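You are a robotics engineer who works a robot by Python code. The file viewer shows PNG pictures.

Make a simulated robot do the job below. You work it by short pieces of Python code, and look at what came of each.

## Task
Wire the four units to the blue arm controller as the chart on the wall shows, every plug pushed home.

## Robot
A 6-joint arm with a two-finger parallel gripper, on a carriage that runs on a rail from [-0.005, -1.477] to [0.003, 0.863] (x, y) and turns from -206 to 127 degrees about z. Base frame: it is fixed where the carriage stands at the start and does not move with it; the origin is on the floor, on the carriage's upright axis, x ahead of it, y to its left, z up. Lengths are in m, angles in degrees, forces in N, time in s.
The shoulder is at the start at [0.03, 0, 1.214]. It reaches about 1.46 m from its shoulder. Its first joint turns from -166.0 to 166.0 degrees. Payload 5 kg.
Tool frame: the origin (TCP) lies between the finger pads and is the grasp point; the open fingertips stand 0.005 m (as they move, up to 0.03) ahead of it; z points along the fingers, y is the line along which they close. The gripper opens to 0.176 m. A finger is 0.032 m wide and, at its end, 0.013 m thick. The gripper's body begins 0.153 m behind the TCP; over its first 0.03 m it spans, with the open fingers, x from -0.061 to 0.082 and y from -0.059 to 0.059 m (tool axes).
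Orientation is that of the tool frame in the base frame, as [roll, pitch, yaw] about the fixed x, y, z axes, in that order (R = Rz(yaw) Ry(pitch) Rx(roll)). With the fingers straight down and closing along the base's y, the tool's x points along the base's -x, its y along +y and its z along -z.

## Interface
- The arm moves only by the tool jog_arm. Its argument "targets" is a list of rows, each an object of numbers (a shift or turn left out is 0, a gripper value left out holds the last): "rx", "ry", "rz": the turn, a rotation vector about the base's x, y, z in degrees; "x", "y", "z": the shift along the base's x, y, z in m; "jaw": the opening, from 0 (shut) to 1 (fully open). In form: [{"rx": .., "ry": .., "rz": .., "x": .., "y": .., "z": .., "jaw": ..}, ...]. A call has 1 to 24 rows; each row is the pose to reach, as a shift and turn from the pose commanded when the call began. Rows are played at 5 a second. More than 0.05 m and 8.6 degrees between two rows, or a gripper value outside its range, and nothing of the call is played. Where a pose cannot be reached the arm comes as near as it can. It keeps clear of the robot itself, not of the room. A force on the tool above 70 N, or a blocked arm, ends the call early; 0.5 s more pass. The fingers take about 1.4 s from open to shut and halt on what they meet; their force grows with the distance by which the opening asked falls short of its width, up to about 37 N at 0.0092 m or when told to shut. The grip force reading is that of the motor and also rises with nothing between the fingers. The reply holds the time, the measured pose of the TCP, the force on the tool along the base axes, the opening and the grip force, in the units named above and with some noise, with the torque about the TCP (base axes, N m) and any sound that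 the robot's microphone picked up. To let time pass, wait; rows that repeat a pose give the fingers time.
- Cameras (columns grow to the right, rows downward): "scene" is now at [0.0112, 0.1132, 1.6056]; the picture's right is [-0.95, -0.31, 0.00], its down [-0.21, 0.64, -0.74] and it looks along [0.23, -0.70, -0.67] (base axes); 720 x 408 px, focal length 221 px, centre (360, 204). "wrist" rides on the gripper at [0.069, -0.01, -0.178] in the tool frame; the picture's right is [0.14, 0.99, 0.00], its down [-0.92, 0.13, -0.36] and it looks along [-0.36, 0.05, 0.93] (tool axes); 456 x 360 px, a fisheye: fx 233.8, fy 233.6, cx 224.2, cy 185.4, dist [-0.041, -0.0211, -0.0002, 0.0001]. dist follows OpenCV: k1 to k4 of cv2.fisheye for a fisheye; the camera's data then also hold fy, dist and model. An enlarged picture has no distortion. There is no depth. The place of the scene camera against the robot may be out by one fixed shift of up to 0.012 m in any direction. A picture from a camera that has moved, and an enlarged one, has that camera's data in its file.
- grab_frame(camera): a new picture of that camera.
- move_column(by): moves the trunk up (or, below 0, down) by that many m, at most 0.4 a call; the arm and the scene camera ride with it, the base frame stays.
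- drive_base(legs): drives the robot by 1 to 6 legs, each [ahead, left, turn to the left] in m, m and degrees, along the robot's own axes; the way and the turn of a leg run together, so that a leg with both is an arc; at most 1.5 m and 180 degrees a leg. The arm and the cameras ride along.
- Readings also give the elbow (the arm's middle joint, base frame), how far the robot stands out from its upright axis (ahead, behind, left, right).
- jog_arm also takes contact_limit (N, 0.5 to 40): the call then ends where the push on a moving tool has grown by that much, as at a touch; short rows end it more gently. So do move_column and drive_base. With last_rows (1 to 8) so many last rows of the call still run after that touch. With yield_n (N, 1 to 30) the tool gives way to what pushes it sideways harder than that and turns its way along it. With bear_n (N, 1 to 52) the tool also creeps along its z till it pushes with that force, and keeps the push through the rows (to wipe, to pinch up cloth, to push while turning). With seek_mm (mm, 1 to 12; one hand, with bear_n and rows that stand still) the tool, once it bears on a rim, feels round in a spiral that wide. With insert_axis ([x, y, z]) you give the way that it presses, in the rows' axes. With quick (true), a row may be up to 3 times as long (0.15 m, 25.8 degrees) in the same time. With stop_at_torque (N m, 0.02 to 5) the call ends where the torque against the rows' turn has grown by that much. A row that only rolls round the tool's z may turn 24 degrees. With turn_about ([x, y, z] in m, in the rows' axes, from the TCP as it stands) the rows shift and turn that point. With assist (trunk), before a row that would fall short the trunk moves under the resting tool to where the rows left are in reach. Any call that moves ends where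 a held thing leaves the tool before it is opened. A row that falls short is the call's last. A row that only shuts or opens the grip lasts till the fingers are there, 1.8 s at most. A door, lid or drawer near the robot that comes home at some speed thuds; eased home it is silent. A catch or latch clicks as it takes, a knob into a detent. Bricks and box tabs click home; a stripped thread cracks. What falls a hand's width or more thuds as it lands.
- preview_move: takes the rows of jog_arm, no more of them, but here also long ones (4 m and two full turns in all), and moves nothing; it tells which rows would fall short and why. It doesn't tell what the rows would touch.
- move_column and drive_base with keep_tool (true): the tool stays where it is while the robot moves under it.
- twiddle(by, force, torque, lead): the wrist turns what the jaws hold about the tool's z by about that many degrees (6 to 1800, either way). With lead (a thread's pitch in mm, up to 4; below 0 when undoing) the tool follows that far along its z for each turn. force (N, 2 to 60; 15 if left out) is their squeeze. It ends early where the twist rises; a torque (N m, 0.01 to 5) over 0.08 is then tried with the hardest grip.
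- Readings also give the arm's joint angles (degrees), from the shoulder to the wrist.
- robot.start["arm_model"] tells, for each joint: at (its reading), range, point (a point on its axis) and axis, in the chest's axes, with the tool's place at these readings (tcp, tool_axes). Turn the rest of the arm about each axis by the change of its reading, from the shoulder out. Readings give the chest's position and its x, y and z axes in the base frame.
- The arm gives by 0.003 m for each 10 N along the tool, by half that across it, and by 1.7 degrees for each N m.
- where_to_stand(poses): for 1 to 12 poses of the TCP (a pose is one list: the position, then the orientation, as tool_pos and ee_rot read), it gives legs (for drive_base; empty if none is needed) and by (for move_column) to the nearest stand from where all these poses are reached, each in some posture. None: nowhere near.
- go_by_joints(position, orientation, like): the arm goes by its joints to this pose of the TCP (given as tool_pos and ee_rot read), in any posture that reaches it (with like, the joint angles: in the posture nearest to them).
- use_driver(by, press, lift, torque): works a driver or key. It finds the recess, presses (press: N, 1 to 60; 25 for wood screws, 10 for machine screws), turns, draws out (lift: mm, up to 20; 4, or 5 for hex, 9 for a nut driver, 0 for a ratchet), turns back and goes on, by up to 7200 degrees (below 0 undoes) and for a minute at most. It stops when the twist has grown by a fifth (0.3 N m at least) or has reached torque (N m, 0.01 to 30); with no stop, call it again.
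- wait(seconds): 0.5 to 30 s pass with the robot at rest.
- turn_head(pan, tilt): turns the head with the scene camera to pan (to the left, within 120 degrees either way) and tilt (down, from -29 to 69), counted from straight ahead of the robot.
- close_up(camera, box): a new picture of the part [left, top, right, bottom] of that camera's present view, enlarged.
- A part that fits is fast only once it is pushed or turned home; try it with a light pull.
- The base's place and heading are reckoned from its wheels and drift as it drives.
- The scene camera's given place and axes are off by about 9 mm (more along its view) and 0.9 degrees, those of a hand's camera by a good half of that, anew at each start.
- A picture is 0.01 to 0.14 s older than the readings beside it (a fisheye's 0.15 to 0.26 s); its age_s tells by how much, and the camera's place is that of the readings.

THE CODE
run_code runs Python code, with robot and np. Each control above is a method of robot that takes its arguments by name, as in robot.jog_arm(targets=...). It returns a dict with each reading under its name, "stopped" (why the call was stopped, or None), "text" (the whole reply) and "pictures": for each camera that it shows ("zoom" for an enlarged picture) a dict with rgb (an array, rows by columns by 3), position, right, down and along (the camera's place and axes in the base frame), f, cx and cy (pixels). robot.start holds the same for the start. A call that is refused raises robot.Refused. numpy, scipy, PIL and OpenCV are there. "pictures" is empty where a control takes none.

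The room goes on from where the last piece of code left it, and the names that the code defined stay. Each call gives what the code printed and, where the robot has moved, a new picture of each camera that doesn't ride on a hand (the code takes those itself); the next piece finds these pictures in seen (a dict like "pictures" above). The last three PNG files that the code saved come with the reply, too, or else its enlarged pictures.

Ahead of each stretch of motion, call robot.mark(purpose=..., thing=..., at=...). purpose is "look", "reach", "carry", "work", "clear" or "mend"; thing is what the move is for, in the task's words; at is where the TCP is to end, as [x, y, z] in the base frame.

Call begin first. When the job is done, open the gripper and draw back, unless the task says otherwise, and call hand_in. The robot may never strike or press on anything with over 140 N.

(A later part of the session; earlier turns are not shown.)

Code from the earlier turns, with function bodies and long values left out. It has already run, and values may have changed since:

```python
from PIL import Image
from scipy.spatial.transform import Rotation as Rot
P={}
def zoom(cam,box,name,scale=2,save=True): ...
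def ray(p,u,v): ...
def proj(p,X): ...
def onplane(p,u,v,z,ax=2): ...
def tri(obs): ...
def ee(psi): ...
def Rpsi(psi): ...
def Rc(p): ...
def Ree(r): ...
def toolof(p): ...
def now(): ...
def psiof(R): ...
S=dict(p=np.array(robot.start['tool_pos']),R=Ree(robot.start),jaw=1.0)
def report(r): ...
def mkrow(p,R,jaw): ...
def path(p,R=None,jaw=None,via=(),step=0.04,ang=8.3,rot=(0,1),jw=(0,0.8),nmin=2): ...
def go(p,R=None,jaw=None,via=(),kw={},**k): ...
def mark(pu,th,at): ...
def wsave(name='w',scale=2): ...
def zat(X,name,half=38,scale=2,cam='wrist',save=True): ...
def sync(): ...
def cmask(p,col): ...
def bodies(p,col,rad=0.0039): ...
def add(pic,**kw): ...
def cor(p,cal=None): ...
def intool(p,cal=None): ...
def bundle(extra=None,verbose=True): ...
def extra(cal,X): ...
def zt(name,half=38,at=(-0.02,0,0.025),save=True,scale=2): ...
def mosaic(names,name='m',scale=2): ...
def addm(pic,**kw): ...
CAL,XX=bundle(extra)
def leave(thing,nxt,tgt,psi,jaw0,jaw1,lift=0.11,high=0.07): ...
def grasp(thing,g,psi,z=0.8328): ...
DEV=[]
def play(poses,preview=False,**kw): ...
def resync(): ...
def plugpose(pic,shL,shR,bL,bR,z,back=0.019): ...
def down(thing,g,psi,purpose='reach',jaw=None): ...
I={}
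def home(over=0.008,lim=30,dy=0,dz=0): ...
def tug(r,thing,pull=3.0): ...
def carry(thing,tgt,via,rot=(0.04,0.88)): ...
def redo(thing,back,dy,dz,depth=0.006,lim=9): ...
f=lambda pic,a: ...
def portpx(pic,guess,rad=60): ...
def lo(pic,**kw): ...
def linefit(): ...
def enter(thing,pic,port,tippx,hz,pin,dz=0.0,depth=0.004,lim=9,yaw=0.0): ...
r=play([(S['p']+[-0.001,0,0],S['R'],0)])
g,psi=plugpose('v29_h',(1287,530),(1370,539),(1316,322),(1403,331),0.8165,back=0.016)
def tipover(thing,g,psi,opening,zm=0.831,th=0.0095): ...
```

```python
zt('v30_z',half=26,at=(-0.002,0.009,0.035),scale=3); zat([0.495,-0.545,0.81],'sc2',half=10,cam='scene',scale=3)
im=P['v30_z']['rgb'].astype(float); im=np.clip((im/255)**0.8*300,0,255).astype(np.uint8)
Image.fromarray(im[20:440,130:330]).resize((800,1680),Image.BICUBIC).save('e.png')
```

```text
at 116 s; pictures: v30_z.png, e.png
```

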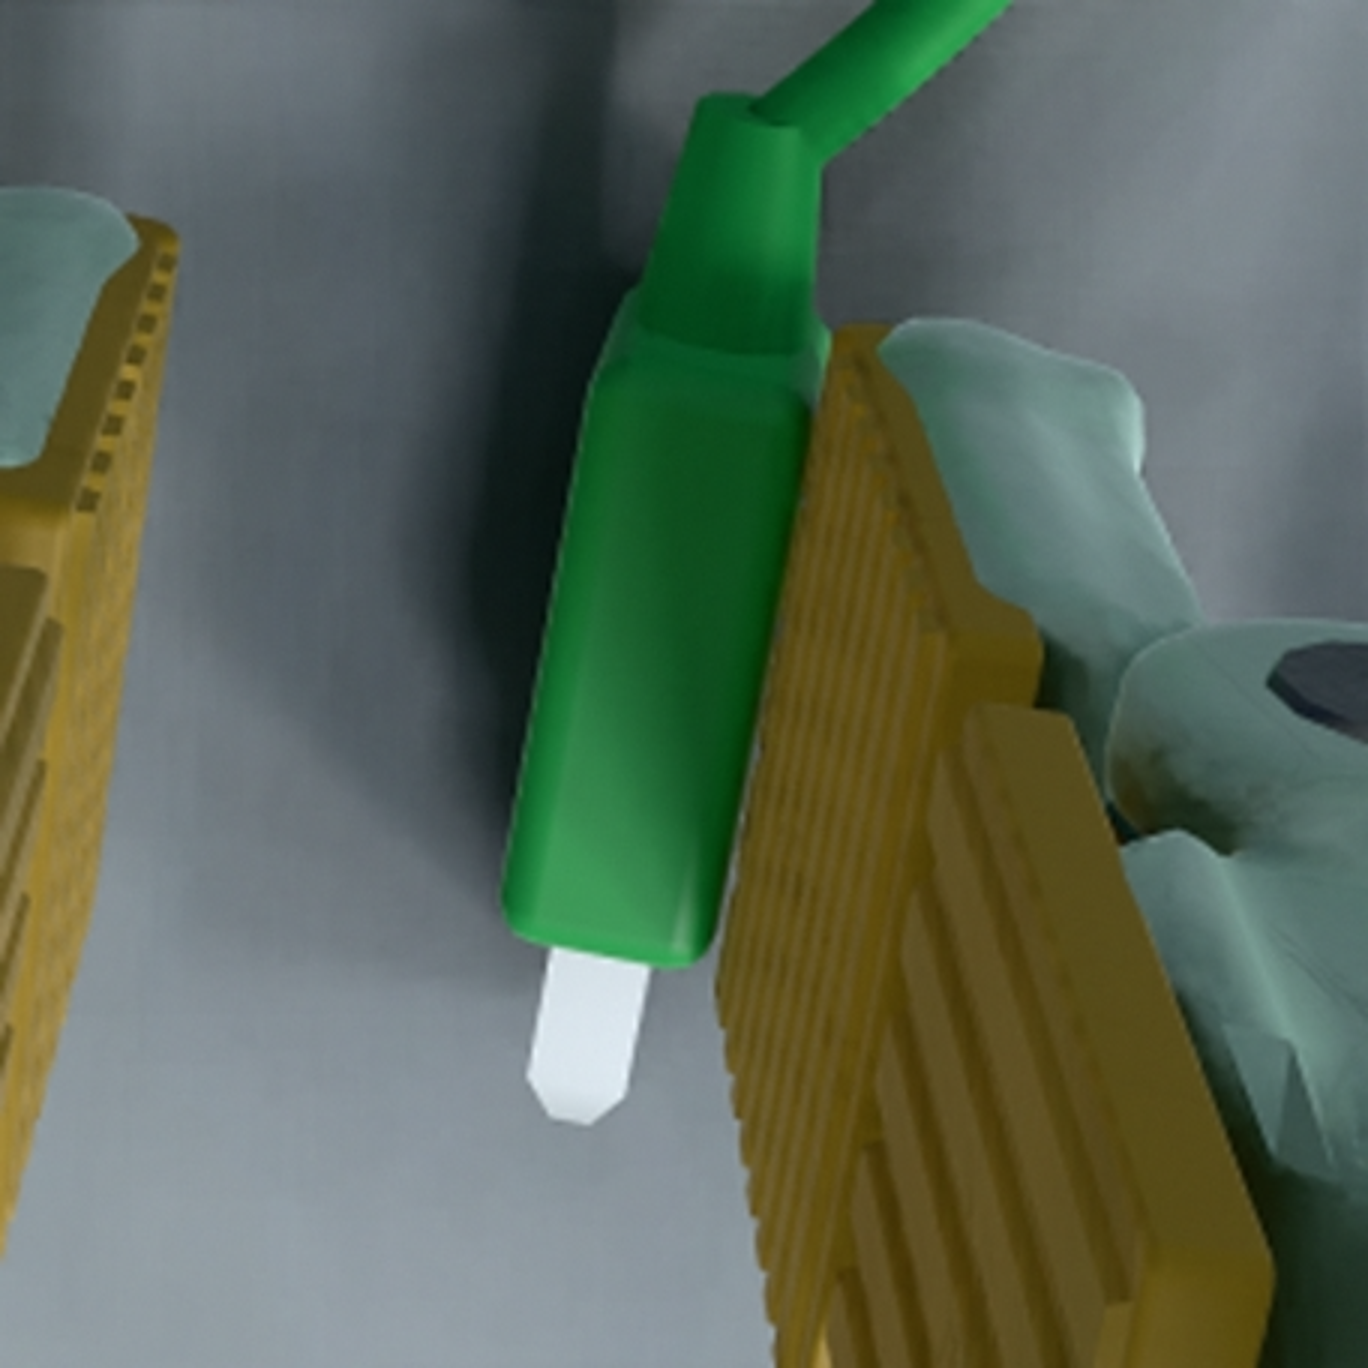

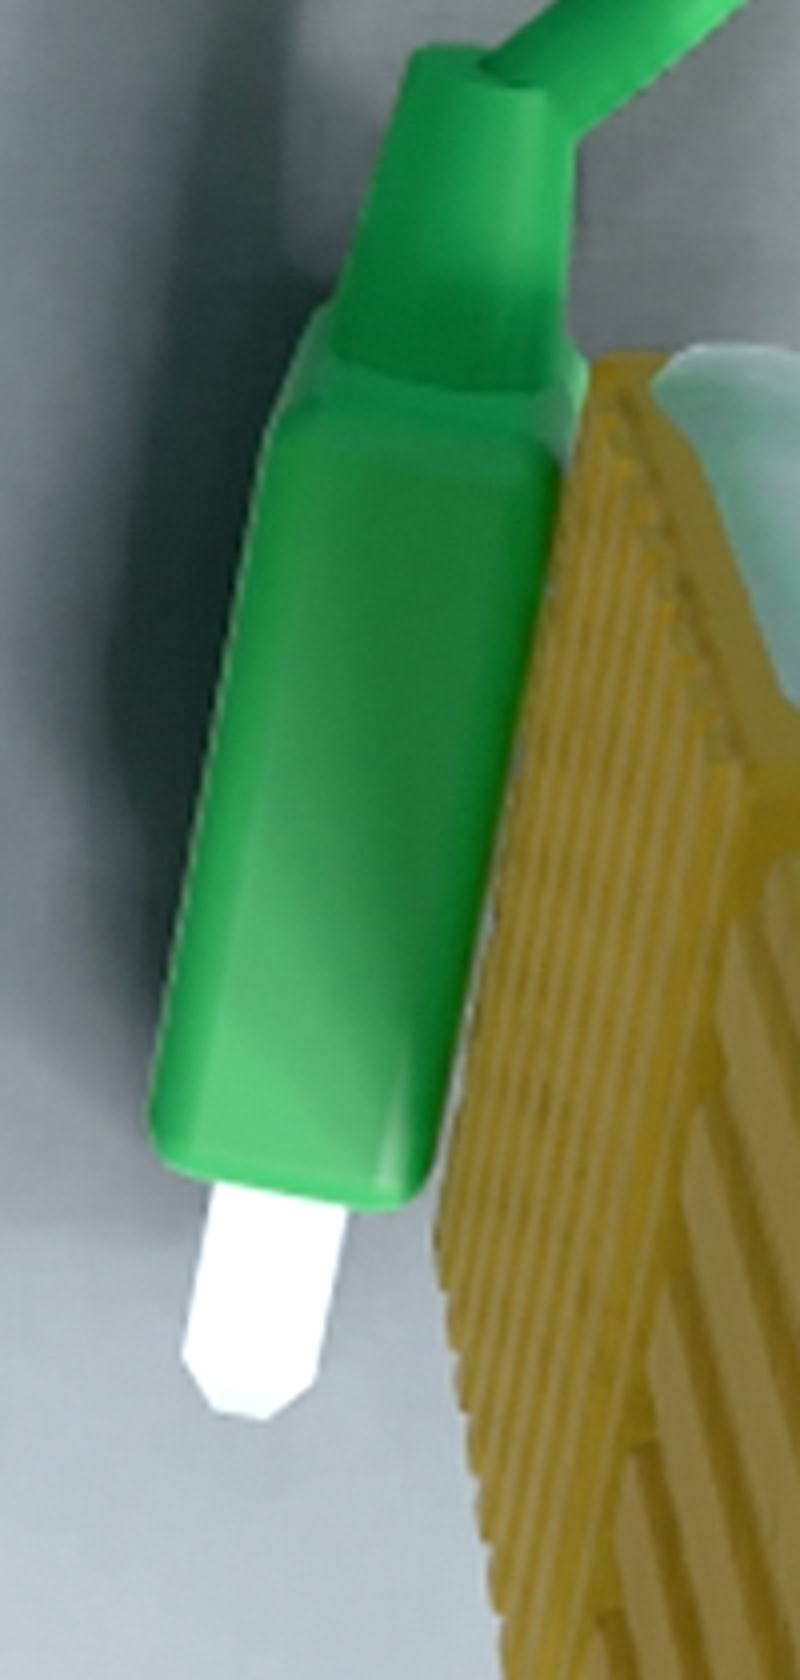

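```python
q=intool(P['v30_z']); f=lambda u,v:onplane(q,u/3,v/3,0.0293)
s_=(f(500,920)+f(715,955))/2; b_=(f(592,385)+f(808,415))/2; print(s_,b_)
c=S['p']+S['R']@((s_+b_)/2+[0,0.0017,0]); psi=psiof(S['R'])+np.degrees(np.arctan2((s_-b_)[1],-(s_-b_)[0])); print(c,psi)
ROLL={}
def ontop(thing,c,psi,w=0.023,zm=0.831,purpose='reach',lift=False):
    R=Rpsi(psi); side=R@np.array([0,-1.,0]); t=np.array([c[0],c[1],zm+0.020])-side*(0.00485+0.0045+w/2)
    mark(purpose,thing,t-[0,0,0.004]); ROLL.update(side=side,R=R)
    play(path(t,R,jaw=w/0.176,via=([S['p']+[0,0,0.012]] if lift else [])+[t+[0,0,0.006]],step=0.012,rot=(0,0.6)))
    return play([(t-[0,0,dz],R,S['jaw']) for dz in (0.002,0.004,0.0055,0.007,0.0085)],contact_limit=2.5)
def roll(thing,b0,b1,n,rho=0.0183,bear=2.5):
    p0=S['p'].copy(); B=np.radians(np.linspace(b0,b1,n+1))
    pts=[p0+ROLL['side']*rho*(np.sin(b)-np.sin(B[0]))+[0,0,rho*(np.cos(b)-np.cos(B[0]))] for b in B[1:]]
    mark('work',thing,pts[-1]); R=S['R']
    r=play([(p,R,S['jaw']) for p in pts],**(dict(bear_n=bear) if bear else {}))
    if bear and not r['stopped']: S['p'][:2]=pts[-1][:2]; S['R']=R
    return r
r=ontop('green lead',c,psi,purpose='mend',lift=True)
zt('v31_h',half=48,at=(-0.005,-0.005,0.04)); zat([0.48,-0.545,0.81],'sc',half=20,cam='scene')
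```

```text
[-0.0137  0.0086  0.0293] [0.0117 0.0087 0.0293]
[ 0.4914 -0.532   0.8167] 85.92583137561259
t 117.6 stop None pos [0.4726, -0.531, 0.8509] [179.9, 0.4, -94.0] F [1.4, -0.1, 0.0] T [-0.03, 0.01, -0.02] open 0.0231 0.1
   cam-tool [ 0.4716 -0.5306  0.8509] psi 86.08 z [-0.0008  0.0088 -1.    ] cmd [ 0.4706 -0.5305  0.851 ] J [-53.9, 50.5, 0.0, 104.8, 0.7, 24.4, -32.2]
   > joints allow a turn about the tool's z of: [200.0, -140.0]
t 118.7 stop stopped in row 3: the force on the tool changed by as much as was asked; the commanded pose now lies on the row's line, as far along as the tool got pos [0.471, -0.5318, 0.8475] [179.8, 0.4, -94.0] F [0.5, -0.2, 0.7] T [0.04, -0.02, 0.0] open 0.0231 0.0
   cam-tool [ 0.4716 -0.5306  0.8489] psi 86.09 z [-0.002   0.0106 -0.9999] cmd [ 0.4706 -0.5305  0.8482] J [-53.8, 50.8, 0.0, 104.7, 0.9, 24.3, -32.4]
   > joints allow a turn about the tool's z of: [200.0, -140.0]
   > stopped in row 3: the force on the tool changed by as much as was asked; the commanded pose now lies on the row's line, as far along as the tool got
at 119 s; pictures: scene, v31_h.png, sc.png
```

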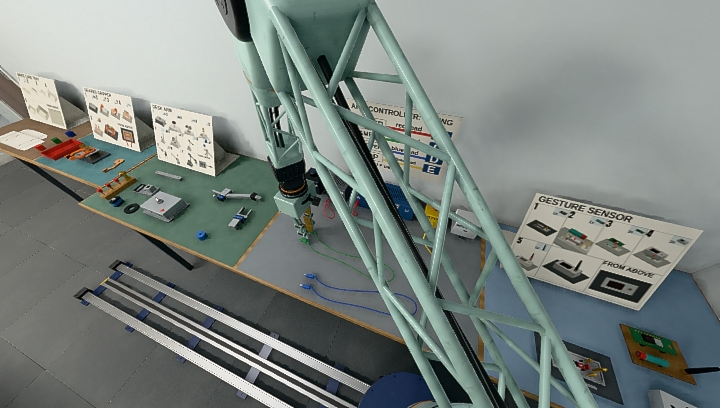

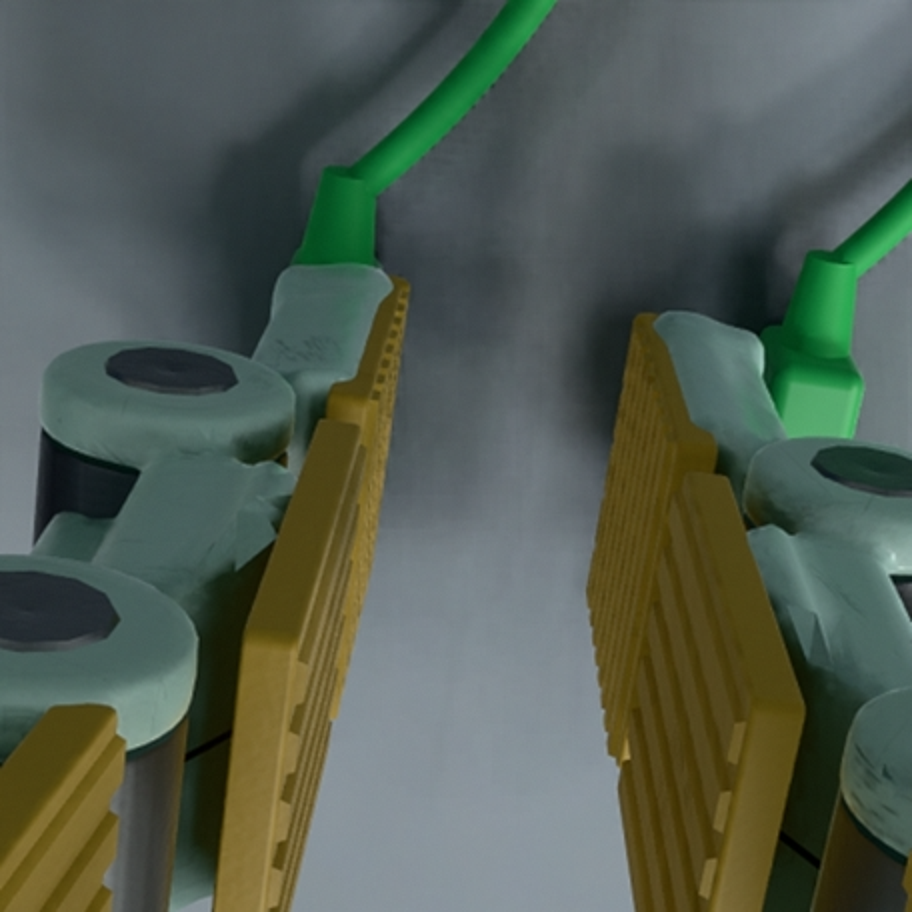

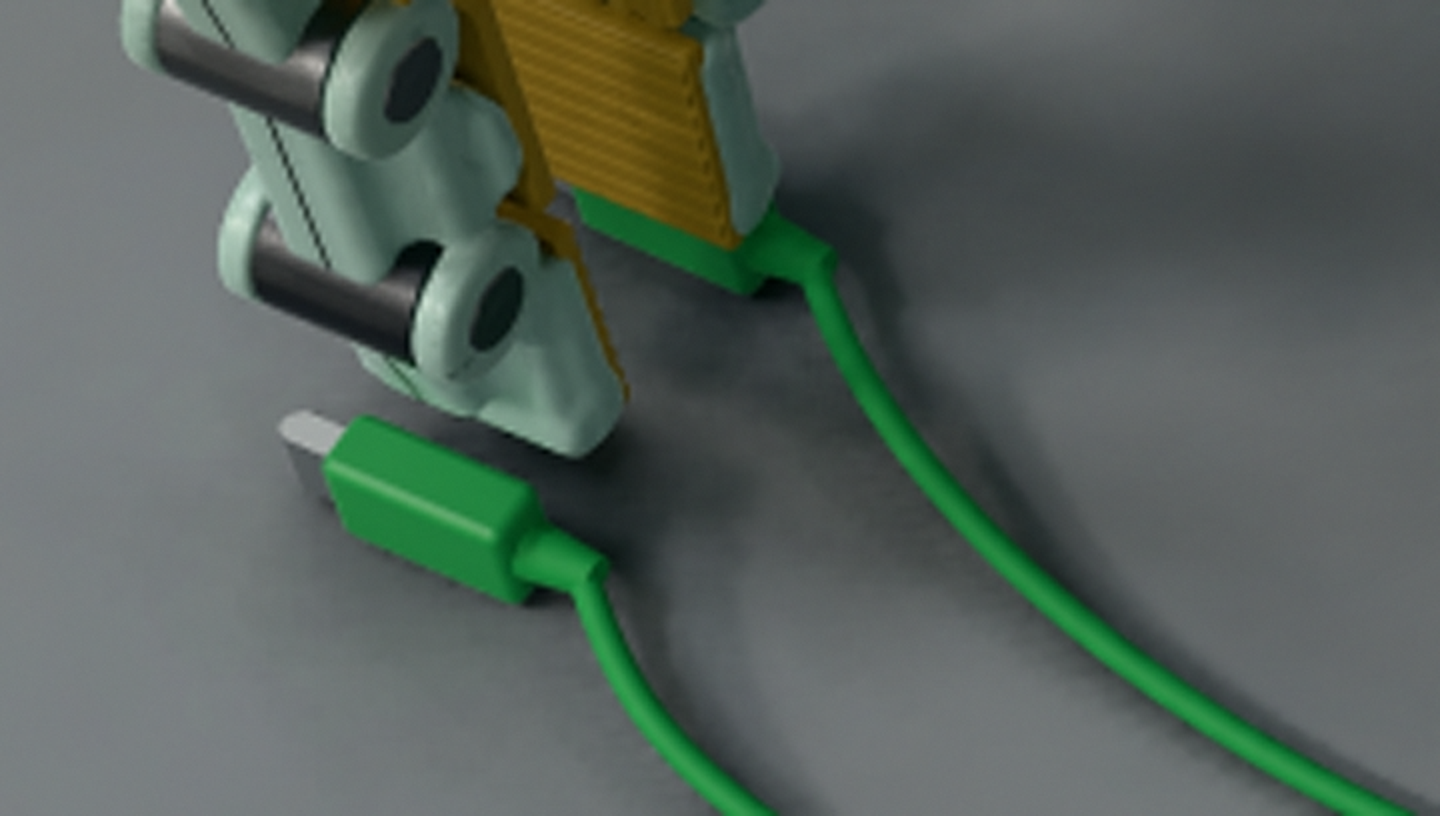

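```python
r=roll('green lead',-30,15,6,rho=0.019,bear=3)
zt('v32_h',half=48,at=(-0.005,-0.005,0.04)); zat([0.49,-0.545,0.81],'sc',half=20,cam='scene')
```

```text
t 120.3 stop None pos [0.486, -0.5331, 0.8474] [179.8, 0.4, -94.0] F [0.6, -0.4, 1.6] T [-0.01, -0.04, -0.01] open 0.0231 0.0
   cam-tool [ 0.4878 -0.5325  0.8482] psi 86.19 z [-0.0026  0.0095 -1.    ] cmd [ 0.4869 -0.5328  0.8478] J [-52.9, 51.1, 0.0, 103.6, 0.9, 25.1, -33.3]
   > joints allow a turn about the tool's z of: [200.0, -140.0]
at 120 s; pictures: scene, v32_h.png, sc.png
```

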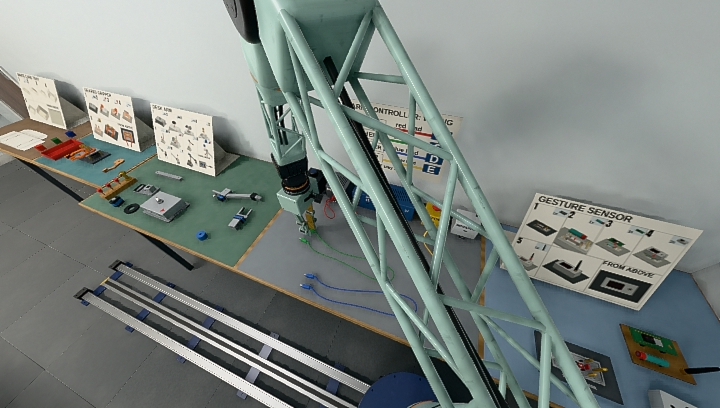

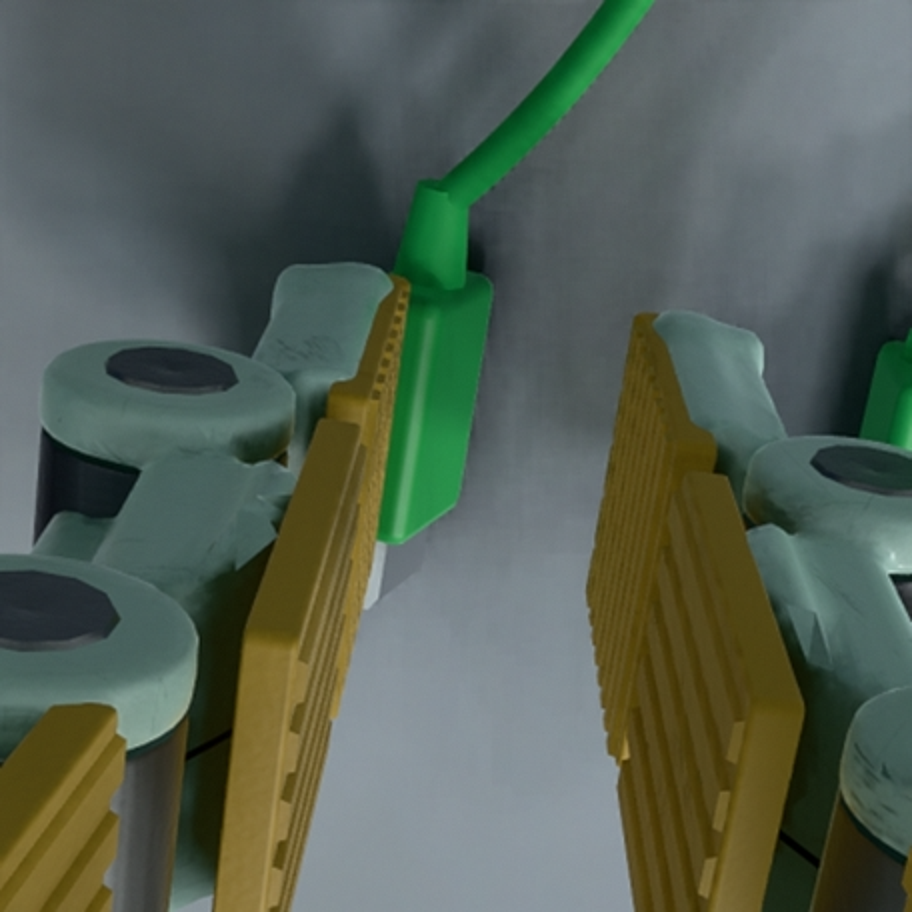

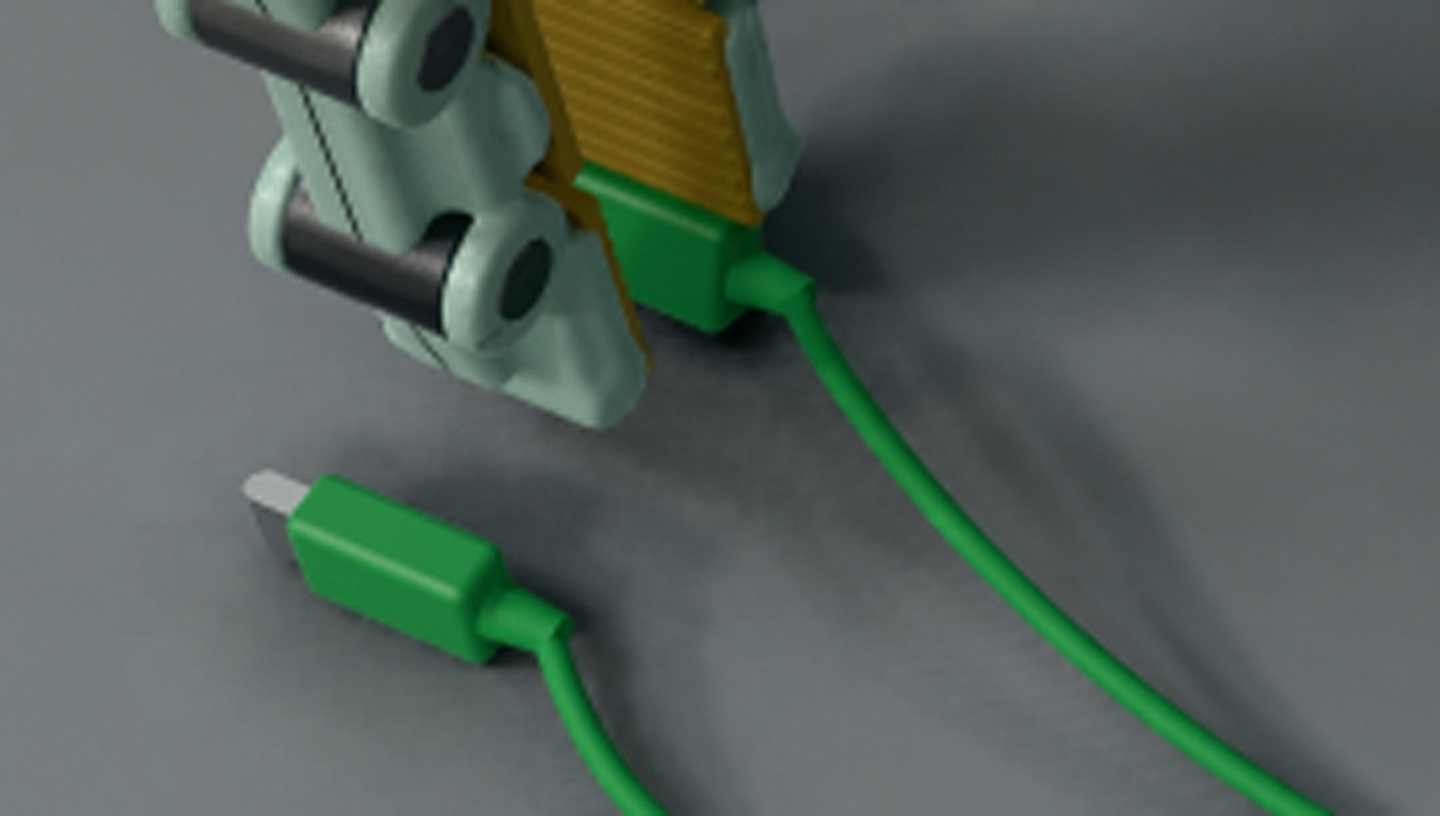

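```python
r=roll('green lead',6,46,6,rho=0.019,bear=3)
zt('v33_h',half=48,at=(-0.005,-0.005,0.04)); zat([0.50,-0.545,0.81],'sc',half=20,cam='scene')
```

```text
t 122.0 stop None pos [0.4986, -0.5334, 0.8425] [179.6, 0.5, -94.0] F [-0.5, -0.2, 0.4] T [0.01, -0.01, 0.0] open 0.0231 0.0
   cam-tool [ 0.4977 -0.5309  0.8416] psi 86.13 z [-0.0037  0.0078 -1.    ] cmd [ 0.4982 -0.5321  0.842 ] J [-52.2, 51.9, 0.0, 102.6, 1.0, 25.4, -34.1]
   > joints allow a turn about the tool's z of: [200.0, -140.0]
at 122 s; pictures: scene, v33_h.png, sc.png
```

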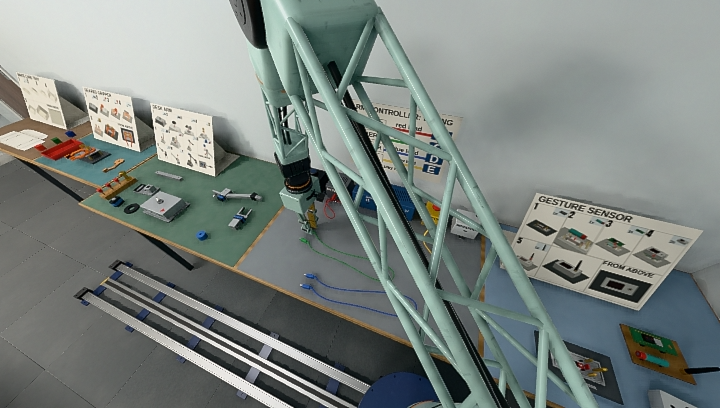

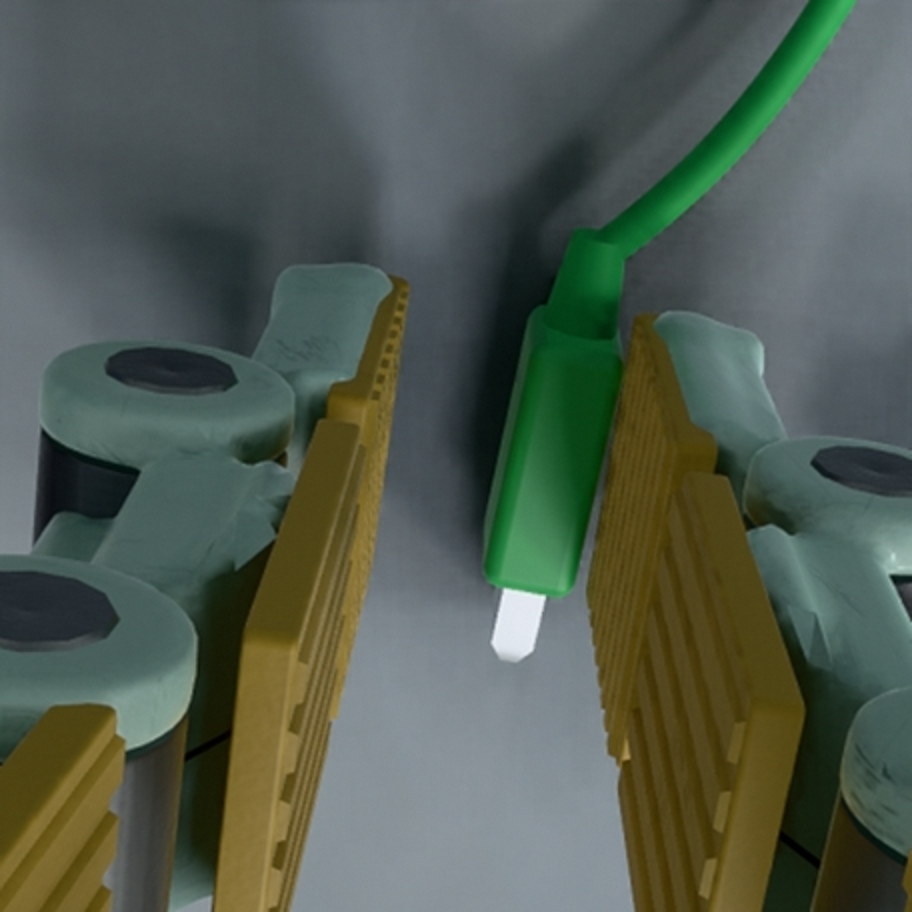

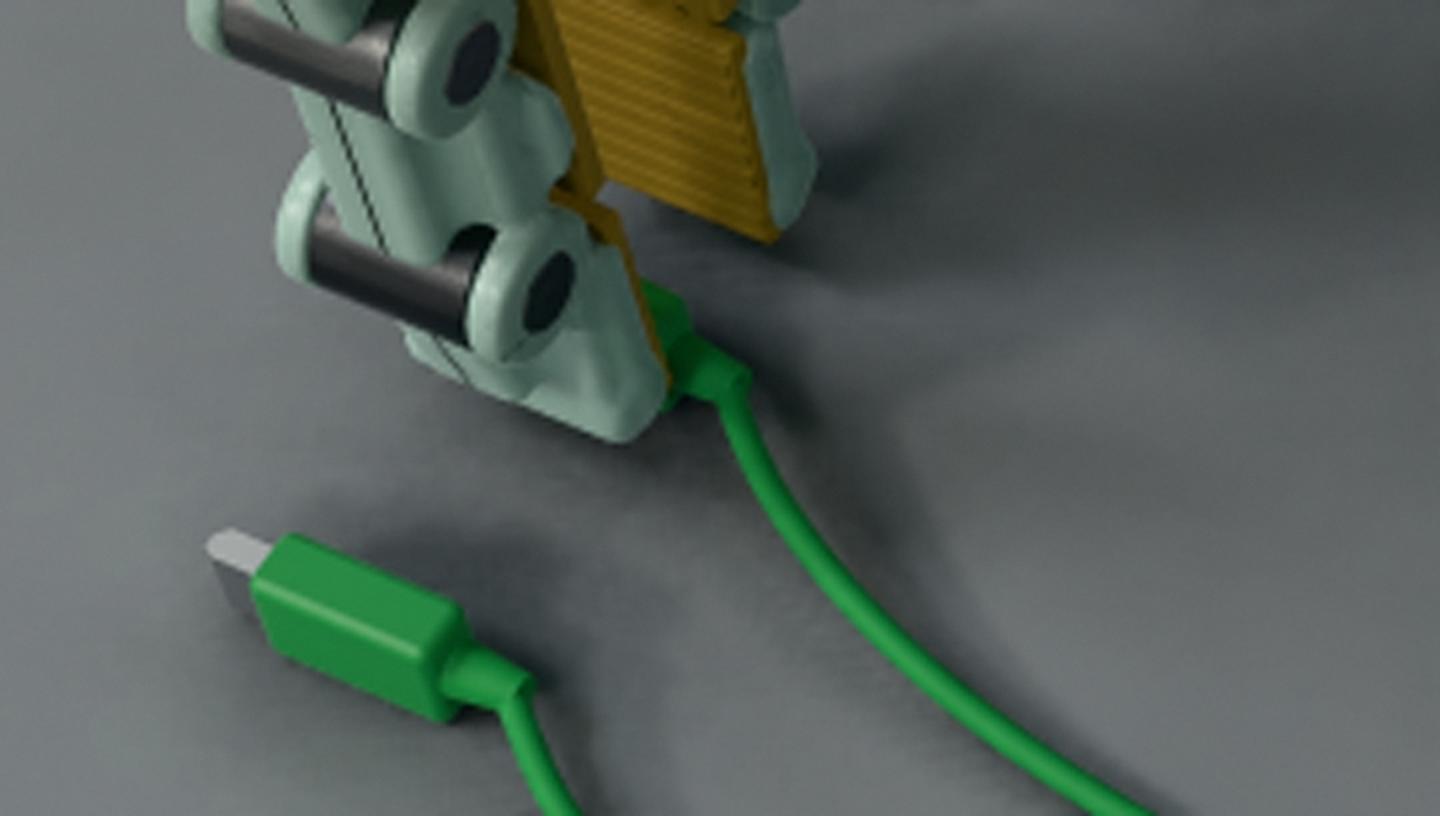

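```python
p=P['sc']; side=ROLL['side']; X=onplane(p,777/2,241/2,0.812)
J=np.array([(proj(p,X+e*0.001)-proj(p,X))*2 for e in (side,np.array([0,0,1.]),np.cross([0,0,1],side))]).T; print(J)
for d in [(57,-84),(54,-42)]: print(np.linalg.solve(J[:,:2],d))
# plug rear motion in stage 1
print(np.linalg.solve(J[:,:2],np.array([808-245,293-488])-np.array([828-280,262-428])))
for pic,pts in [('v31_h',dict(rear=(349,180),g1=(833,262),c1=(440,110),c2=(535,0))),('v32_h',dict(rear=(442,192),TLf=(398,541),BLf=(459,503),BLr=(492,282),TLr=(432,312),c1=(540,108),c2=(630,0))),('v33_h',dict(rear=(598,241)))]:
    for n,(u,v) in pts.items(): print(pic,n,onplane(intool(P[pic]),u/2,v/2,{'TL':0.03,'BL':0.043}.get(n[:2],0.038 if pic!='v33_h' else 0.032)))
zat([0.45,-0.70,0.805],'sc',half=62,cam='scene'); zoom('wrist',[190,10,360,180],'c')
```

```text
[[ 3.9617 -1.0703 -6.2999]
 [-5.4721 -4.3421 -2.5202]]
[14.6324  0.9052]
[12.118  -5.5988]
[4.1706 1.4228]
v31_h rear [ 0.0234 -0.0198  0.038 ]
v31_h g1 [0.0221 0.0321 0.038 ]
v31_h c1 [ 0.032  -0.0113  0.038 ]
v31_h c2 [ 0.0444 -0.0033  0.038 ]
v32_h rear [ 0.0235 -0.01    0.038 ]
v32_h TLf [-0.013  -0.0096  0.03  ]
v32_h BLf [-0.0126 -0.0033  0.043 ]
v32_h BLr [ 0.0134 -0.0033  0.043 ]
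v32_h TLr [ 0.0127 -0.0093  0.03  ]
v32_h c1 [ 0.0336 -0.0011  0.038 ]
v32_h c2 [0.0457 0.0063 0.038 ]
v33_h rear [0.0221 0.0066 0.032 ]
at 122 s; pictures: sc.png, c.png
```

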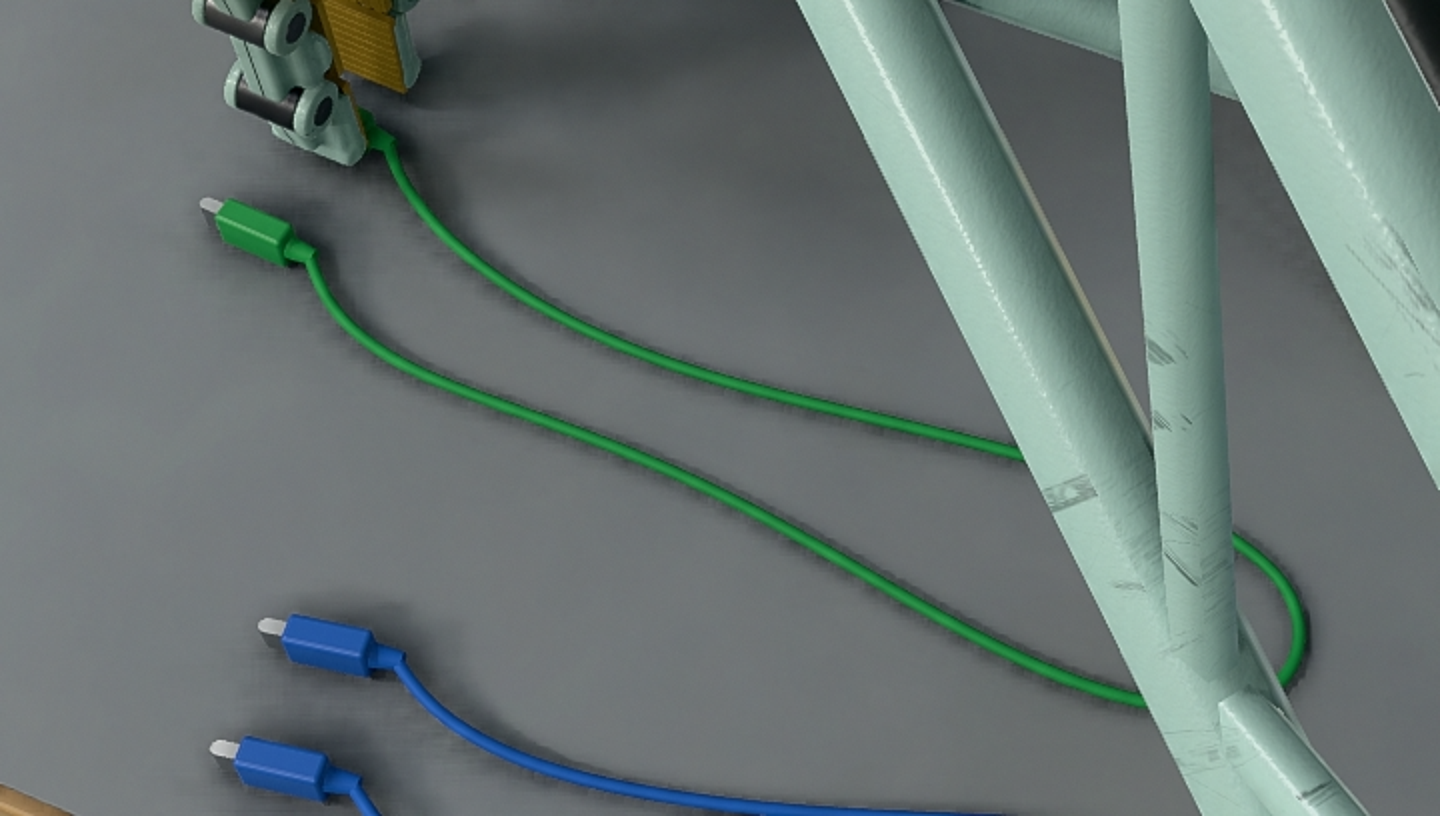

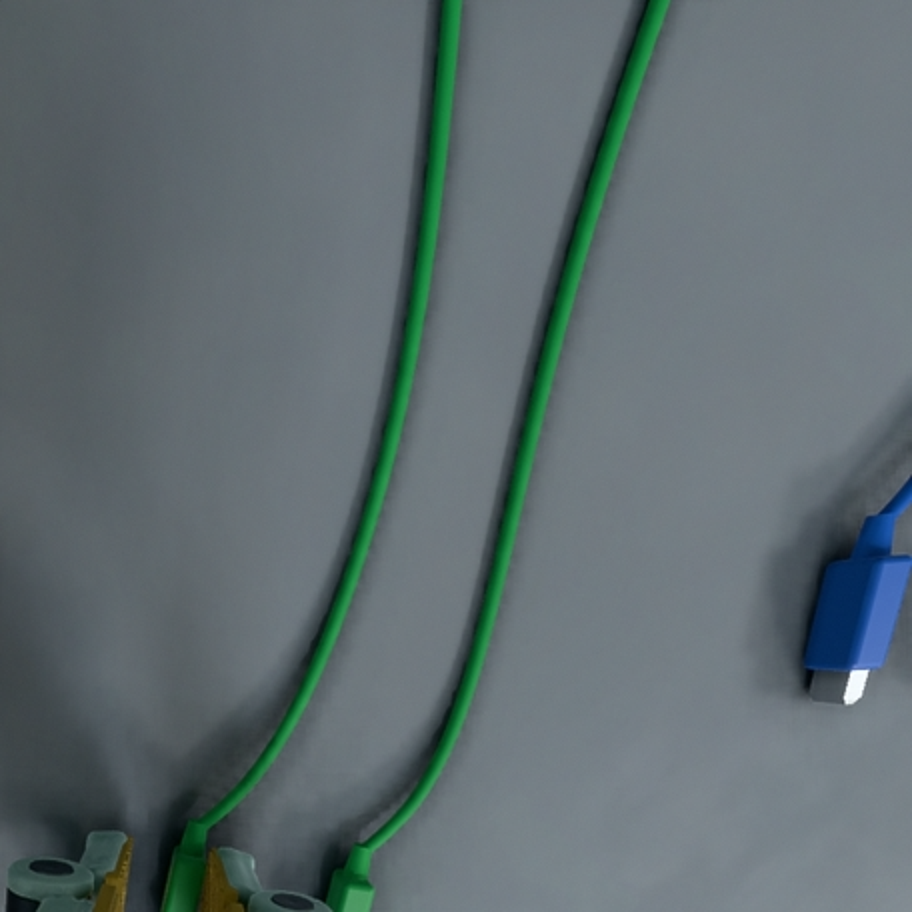

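```python
S['R']=Rot.from_euler('xyz',[179.8,0.35,-94.0],degrees=True).as_matrix(); DEV.clear()
g,psi=plugpose('v33_h',(484,580),(571,592),(530,340),(622,352),0.8180,back=0.0135)
def rollflat(thing,c,psi,purpose='reach',via=(),zm=0.8312):
    R=Rpsi(psi); side=R@np.array([0,-1.,0]); t=np.array([c[0],c[1],zm+0.0205])-side*(0.00485+0.0015)
    mark(purpose,thing,t-[0,0,0.004])
    play(path(t,R,jaw=0.0,via=[*via,t+[0,0,0.006]],step=0.012,rot=(0,0.6),jw=(0.55,1) if via else (0,0.8),nmin=4 if via else 2))
    r=play([(t-[0,0,dz],R,0) for dz in (0.002,0.004,0.0055,0.007,0.0085)],contact_limit=2.5)
    if not r['stopped'] or S['p'][2]<zm+0.014: return r
    p0=S['p'].copy(); pts=[p0+side*s/1000+[0,0,h/1000] for s,h in [(0,-2),(2,-2),(4.5,-1),(7.5,-0.2),(10.5,0.3),(13.5,0.2),(16.5,-0.6),(19,-1.8),(21.5,-3.5),(23.5,-5.3),(25,-6.5)]]
    mark('work',thing,pts[-1])
    return play([(p,R,0) for p in pts])
r=rollflat('green lead',g,psi,'mend',via=[S['p']+[0,0,0.02]])
zt('v34_h',half=48,at=(0.005,0,0.04)); zat([0.50,-0.545,0.81],'sc',half=20,cam='scene')
```

```text
shoulder [ 0.4929 -0.5183  0.8181] psi 83.9101106992676 len 0.026658624120574913 w 0.009280534728445223 0.009385697796205917 shift [-0.0051  0.0007 -0.024 ]
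t 123.2 stop None pos [0.4865, -0.5325, 0.851] [-179.8, -0.3, -96.1] F [-0.3, 0.0, 0.9] T [0.02, -0.06, 0.0] open 0.0002 25.6
   cam-tool [ 0.4858 -0.5307  0.8517] psi 84.05 z [ 0.0049 -0.002  -1.    ] cmd [ 0.4852 -0.531   0.8517] J [-53.2, 51.0, 0.0, 103.3, -0.7, 25.9, -29.5]
   > joints allow a turn about the tool's z of: [200.0, -140.0]
t 124.8 stop stopped in row 5: the force on the tool changed by as much as was asked; the commanded pose now lies on the row's line, as far along as the tool got pos [0.488, -0.5314, 0.8444] [-179.8, -0.3, -96.1] F [-0.5, -0.7, -0.6] T [0.02, 0.0, -0.05] open 0.0002 25.6
   cam-tool [ 0.4875 -0.5323  0.8453] psi 84.14 z [ 0.0029 -0.0027 -1.    ] cmd [ 0.4852 -0.531   0.8449] J [-53.2, 51.5, 0.0, 103.2, -0.6, 25.5, -29.7]
   > joints allow a turn about the tool's z of: [200.0, -140.0]
   > stopped in row 5: the force on the tool changed by as much as was asked; the commanded pose now lies on the row's line, as far along as the tool got
at 125 s; pictures: scene, v34_h.png, sc.png
```

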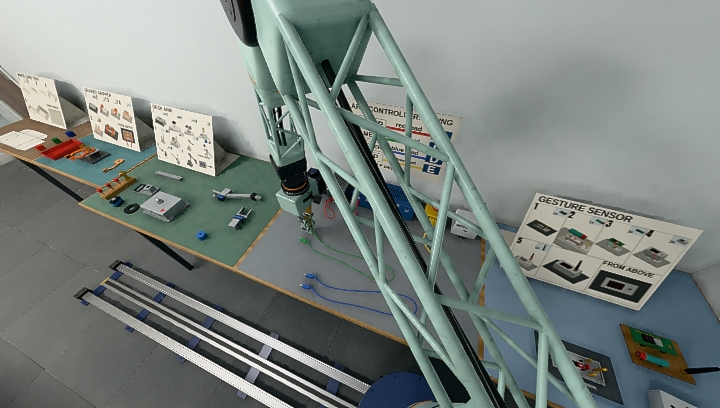

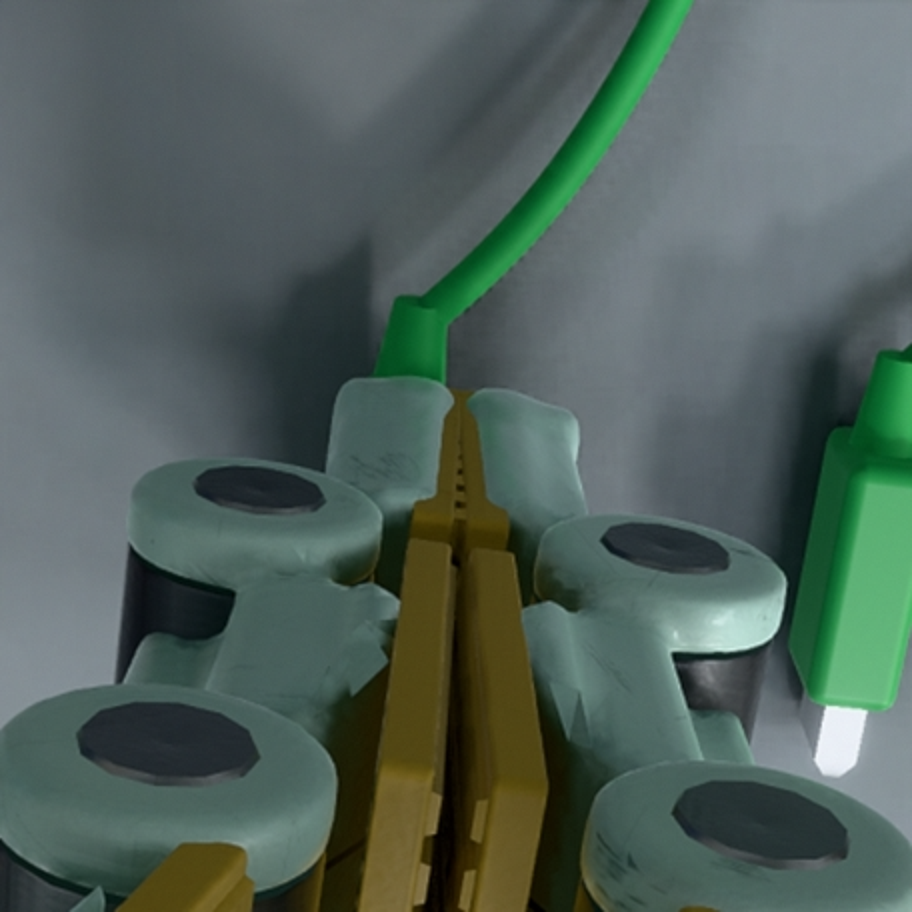

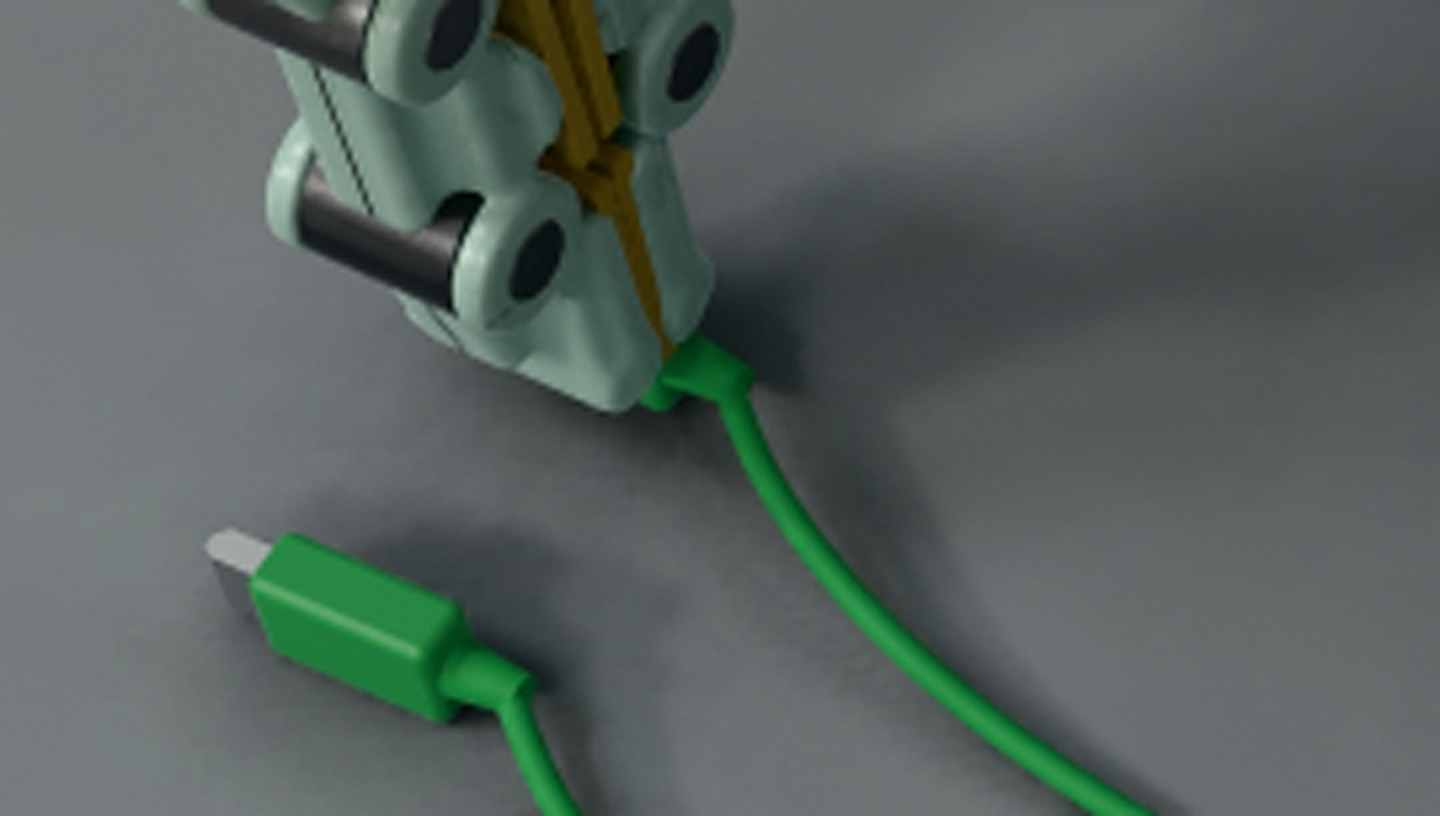

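```python
ARC=[(0,-2),(2,-2),(4.5,-1),(7.5,-0.2),(10.5,0.3),(13.5,0.2),(16.5,-0.6),(19,-1.8),(21.5,-3.5),(23.5,-5.2),(25,-6.2)]
def arc(thing,psi,A=ARC):
    R=S['R']; side=Rpsi(psi)@np.array([0,-1.,0]); p0=S['p'].copy(); pts=[p0+side*s/1000+[0,0,h/1000] for s,h in A]
    mark('work',thing,pts[-1]); return play([(p,R,S['jaw']) for p in pts])
r=arc('green lead',psi)
zt('v35_h',half=48,at=(0.005,0,0.04)); zat([0.50,-0.545,0.81],'sc',half=20,cam='scene')
```

```text
t 127.3 stop None pos [0.5143, -0.5337, 0.8454] [-179.9, -0.2, -96.0] F [5.1, -4.6, 17.6] T [-0.04, 0.09, 0.06] open 0.0002 25.8
   cam-tool [ 0.5146 -0.5337  0.8448] psi 84.04 z [ 0.0027  0.0001 -1.    ] cmd [ 0.51   -0.5337  0.8387] J [-51.5, 52.2, 0.0, 101.1, -0.4, 26.9, -31.6]
   > joints allow a turn about the tool's z of: [200.0, -140.0]
at 127 s; pictures: scene, v35_h.png, sc.png
```

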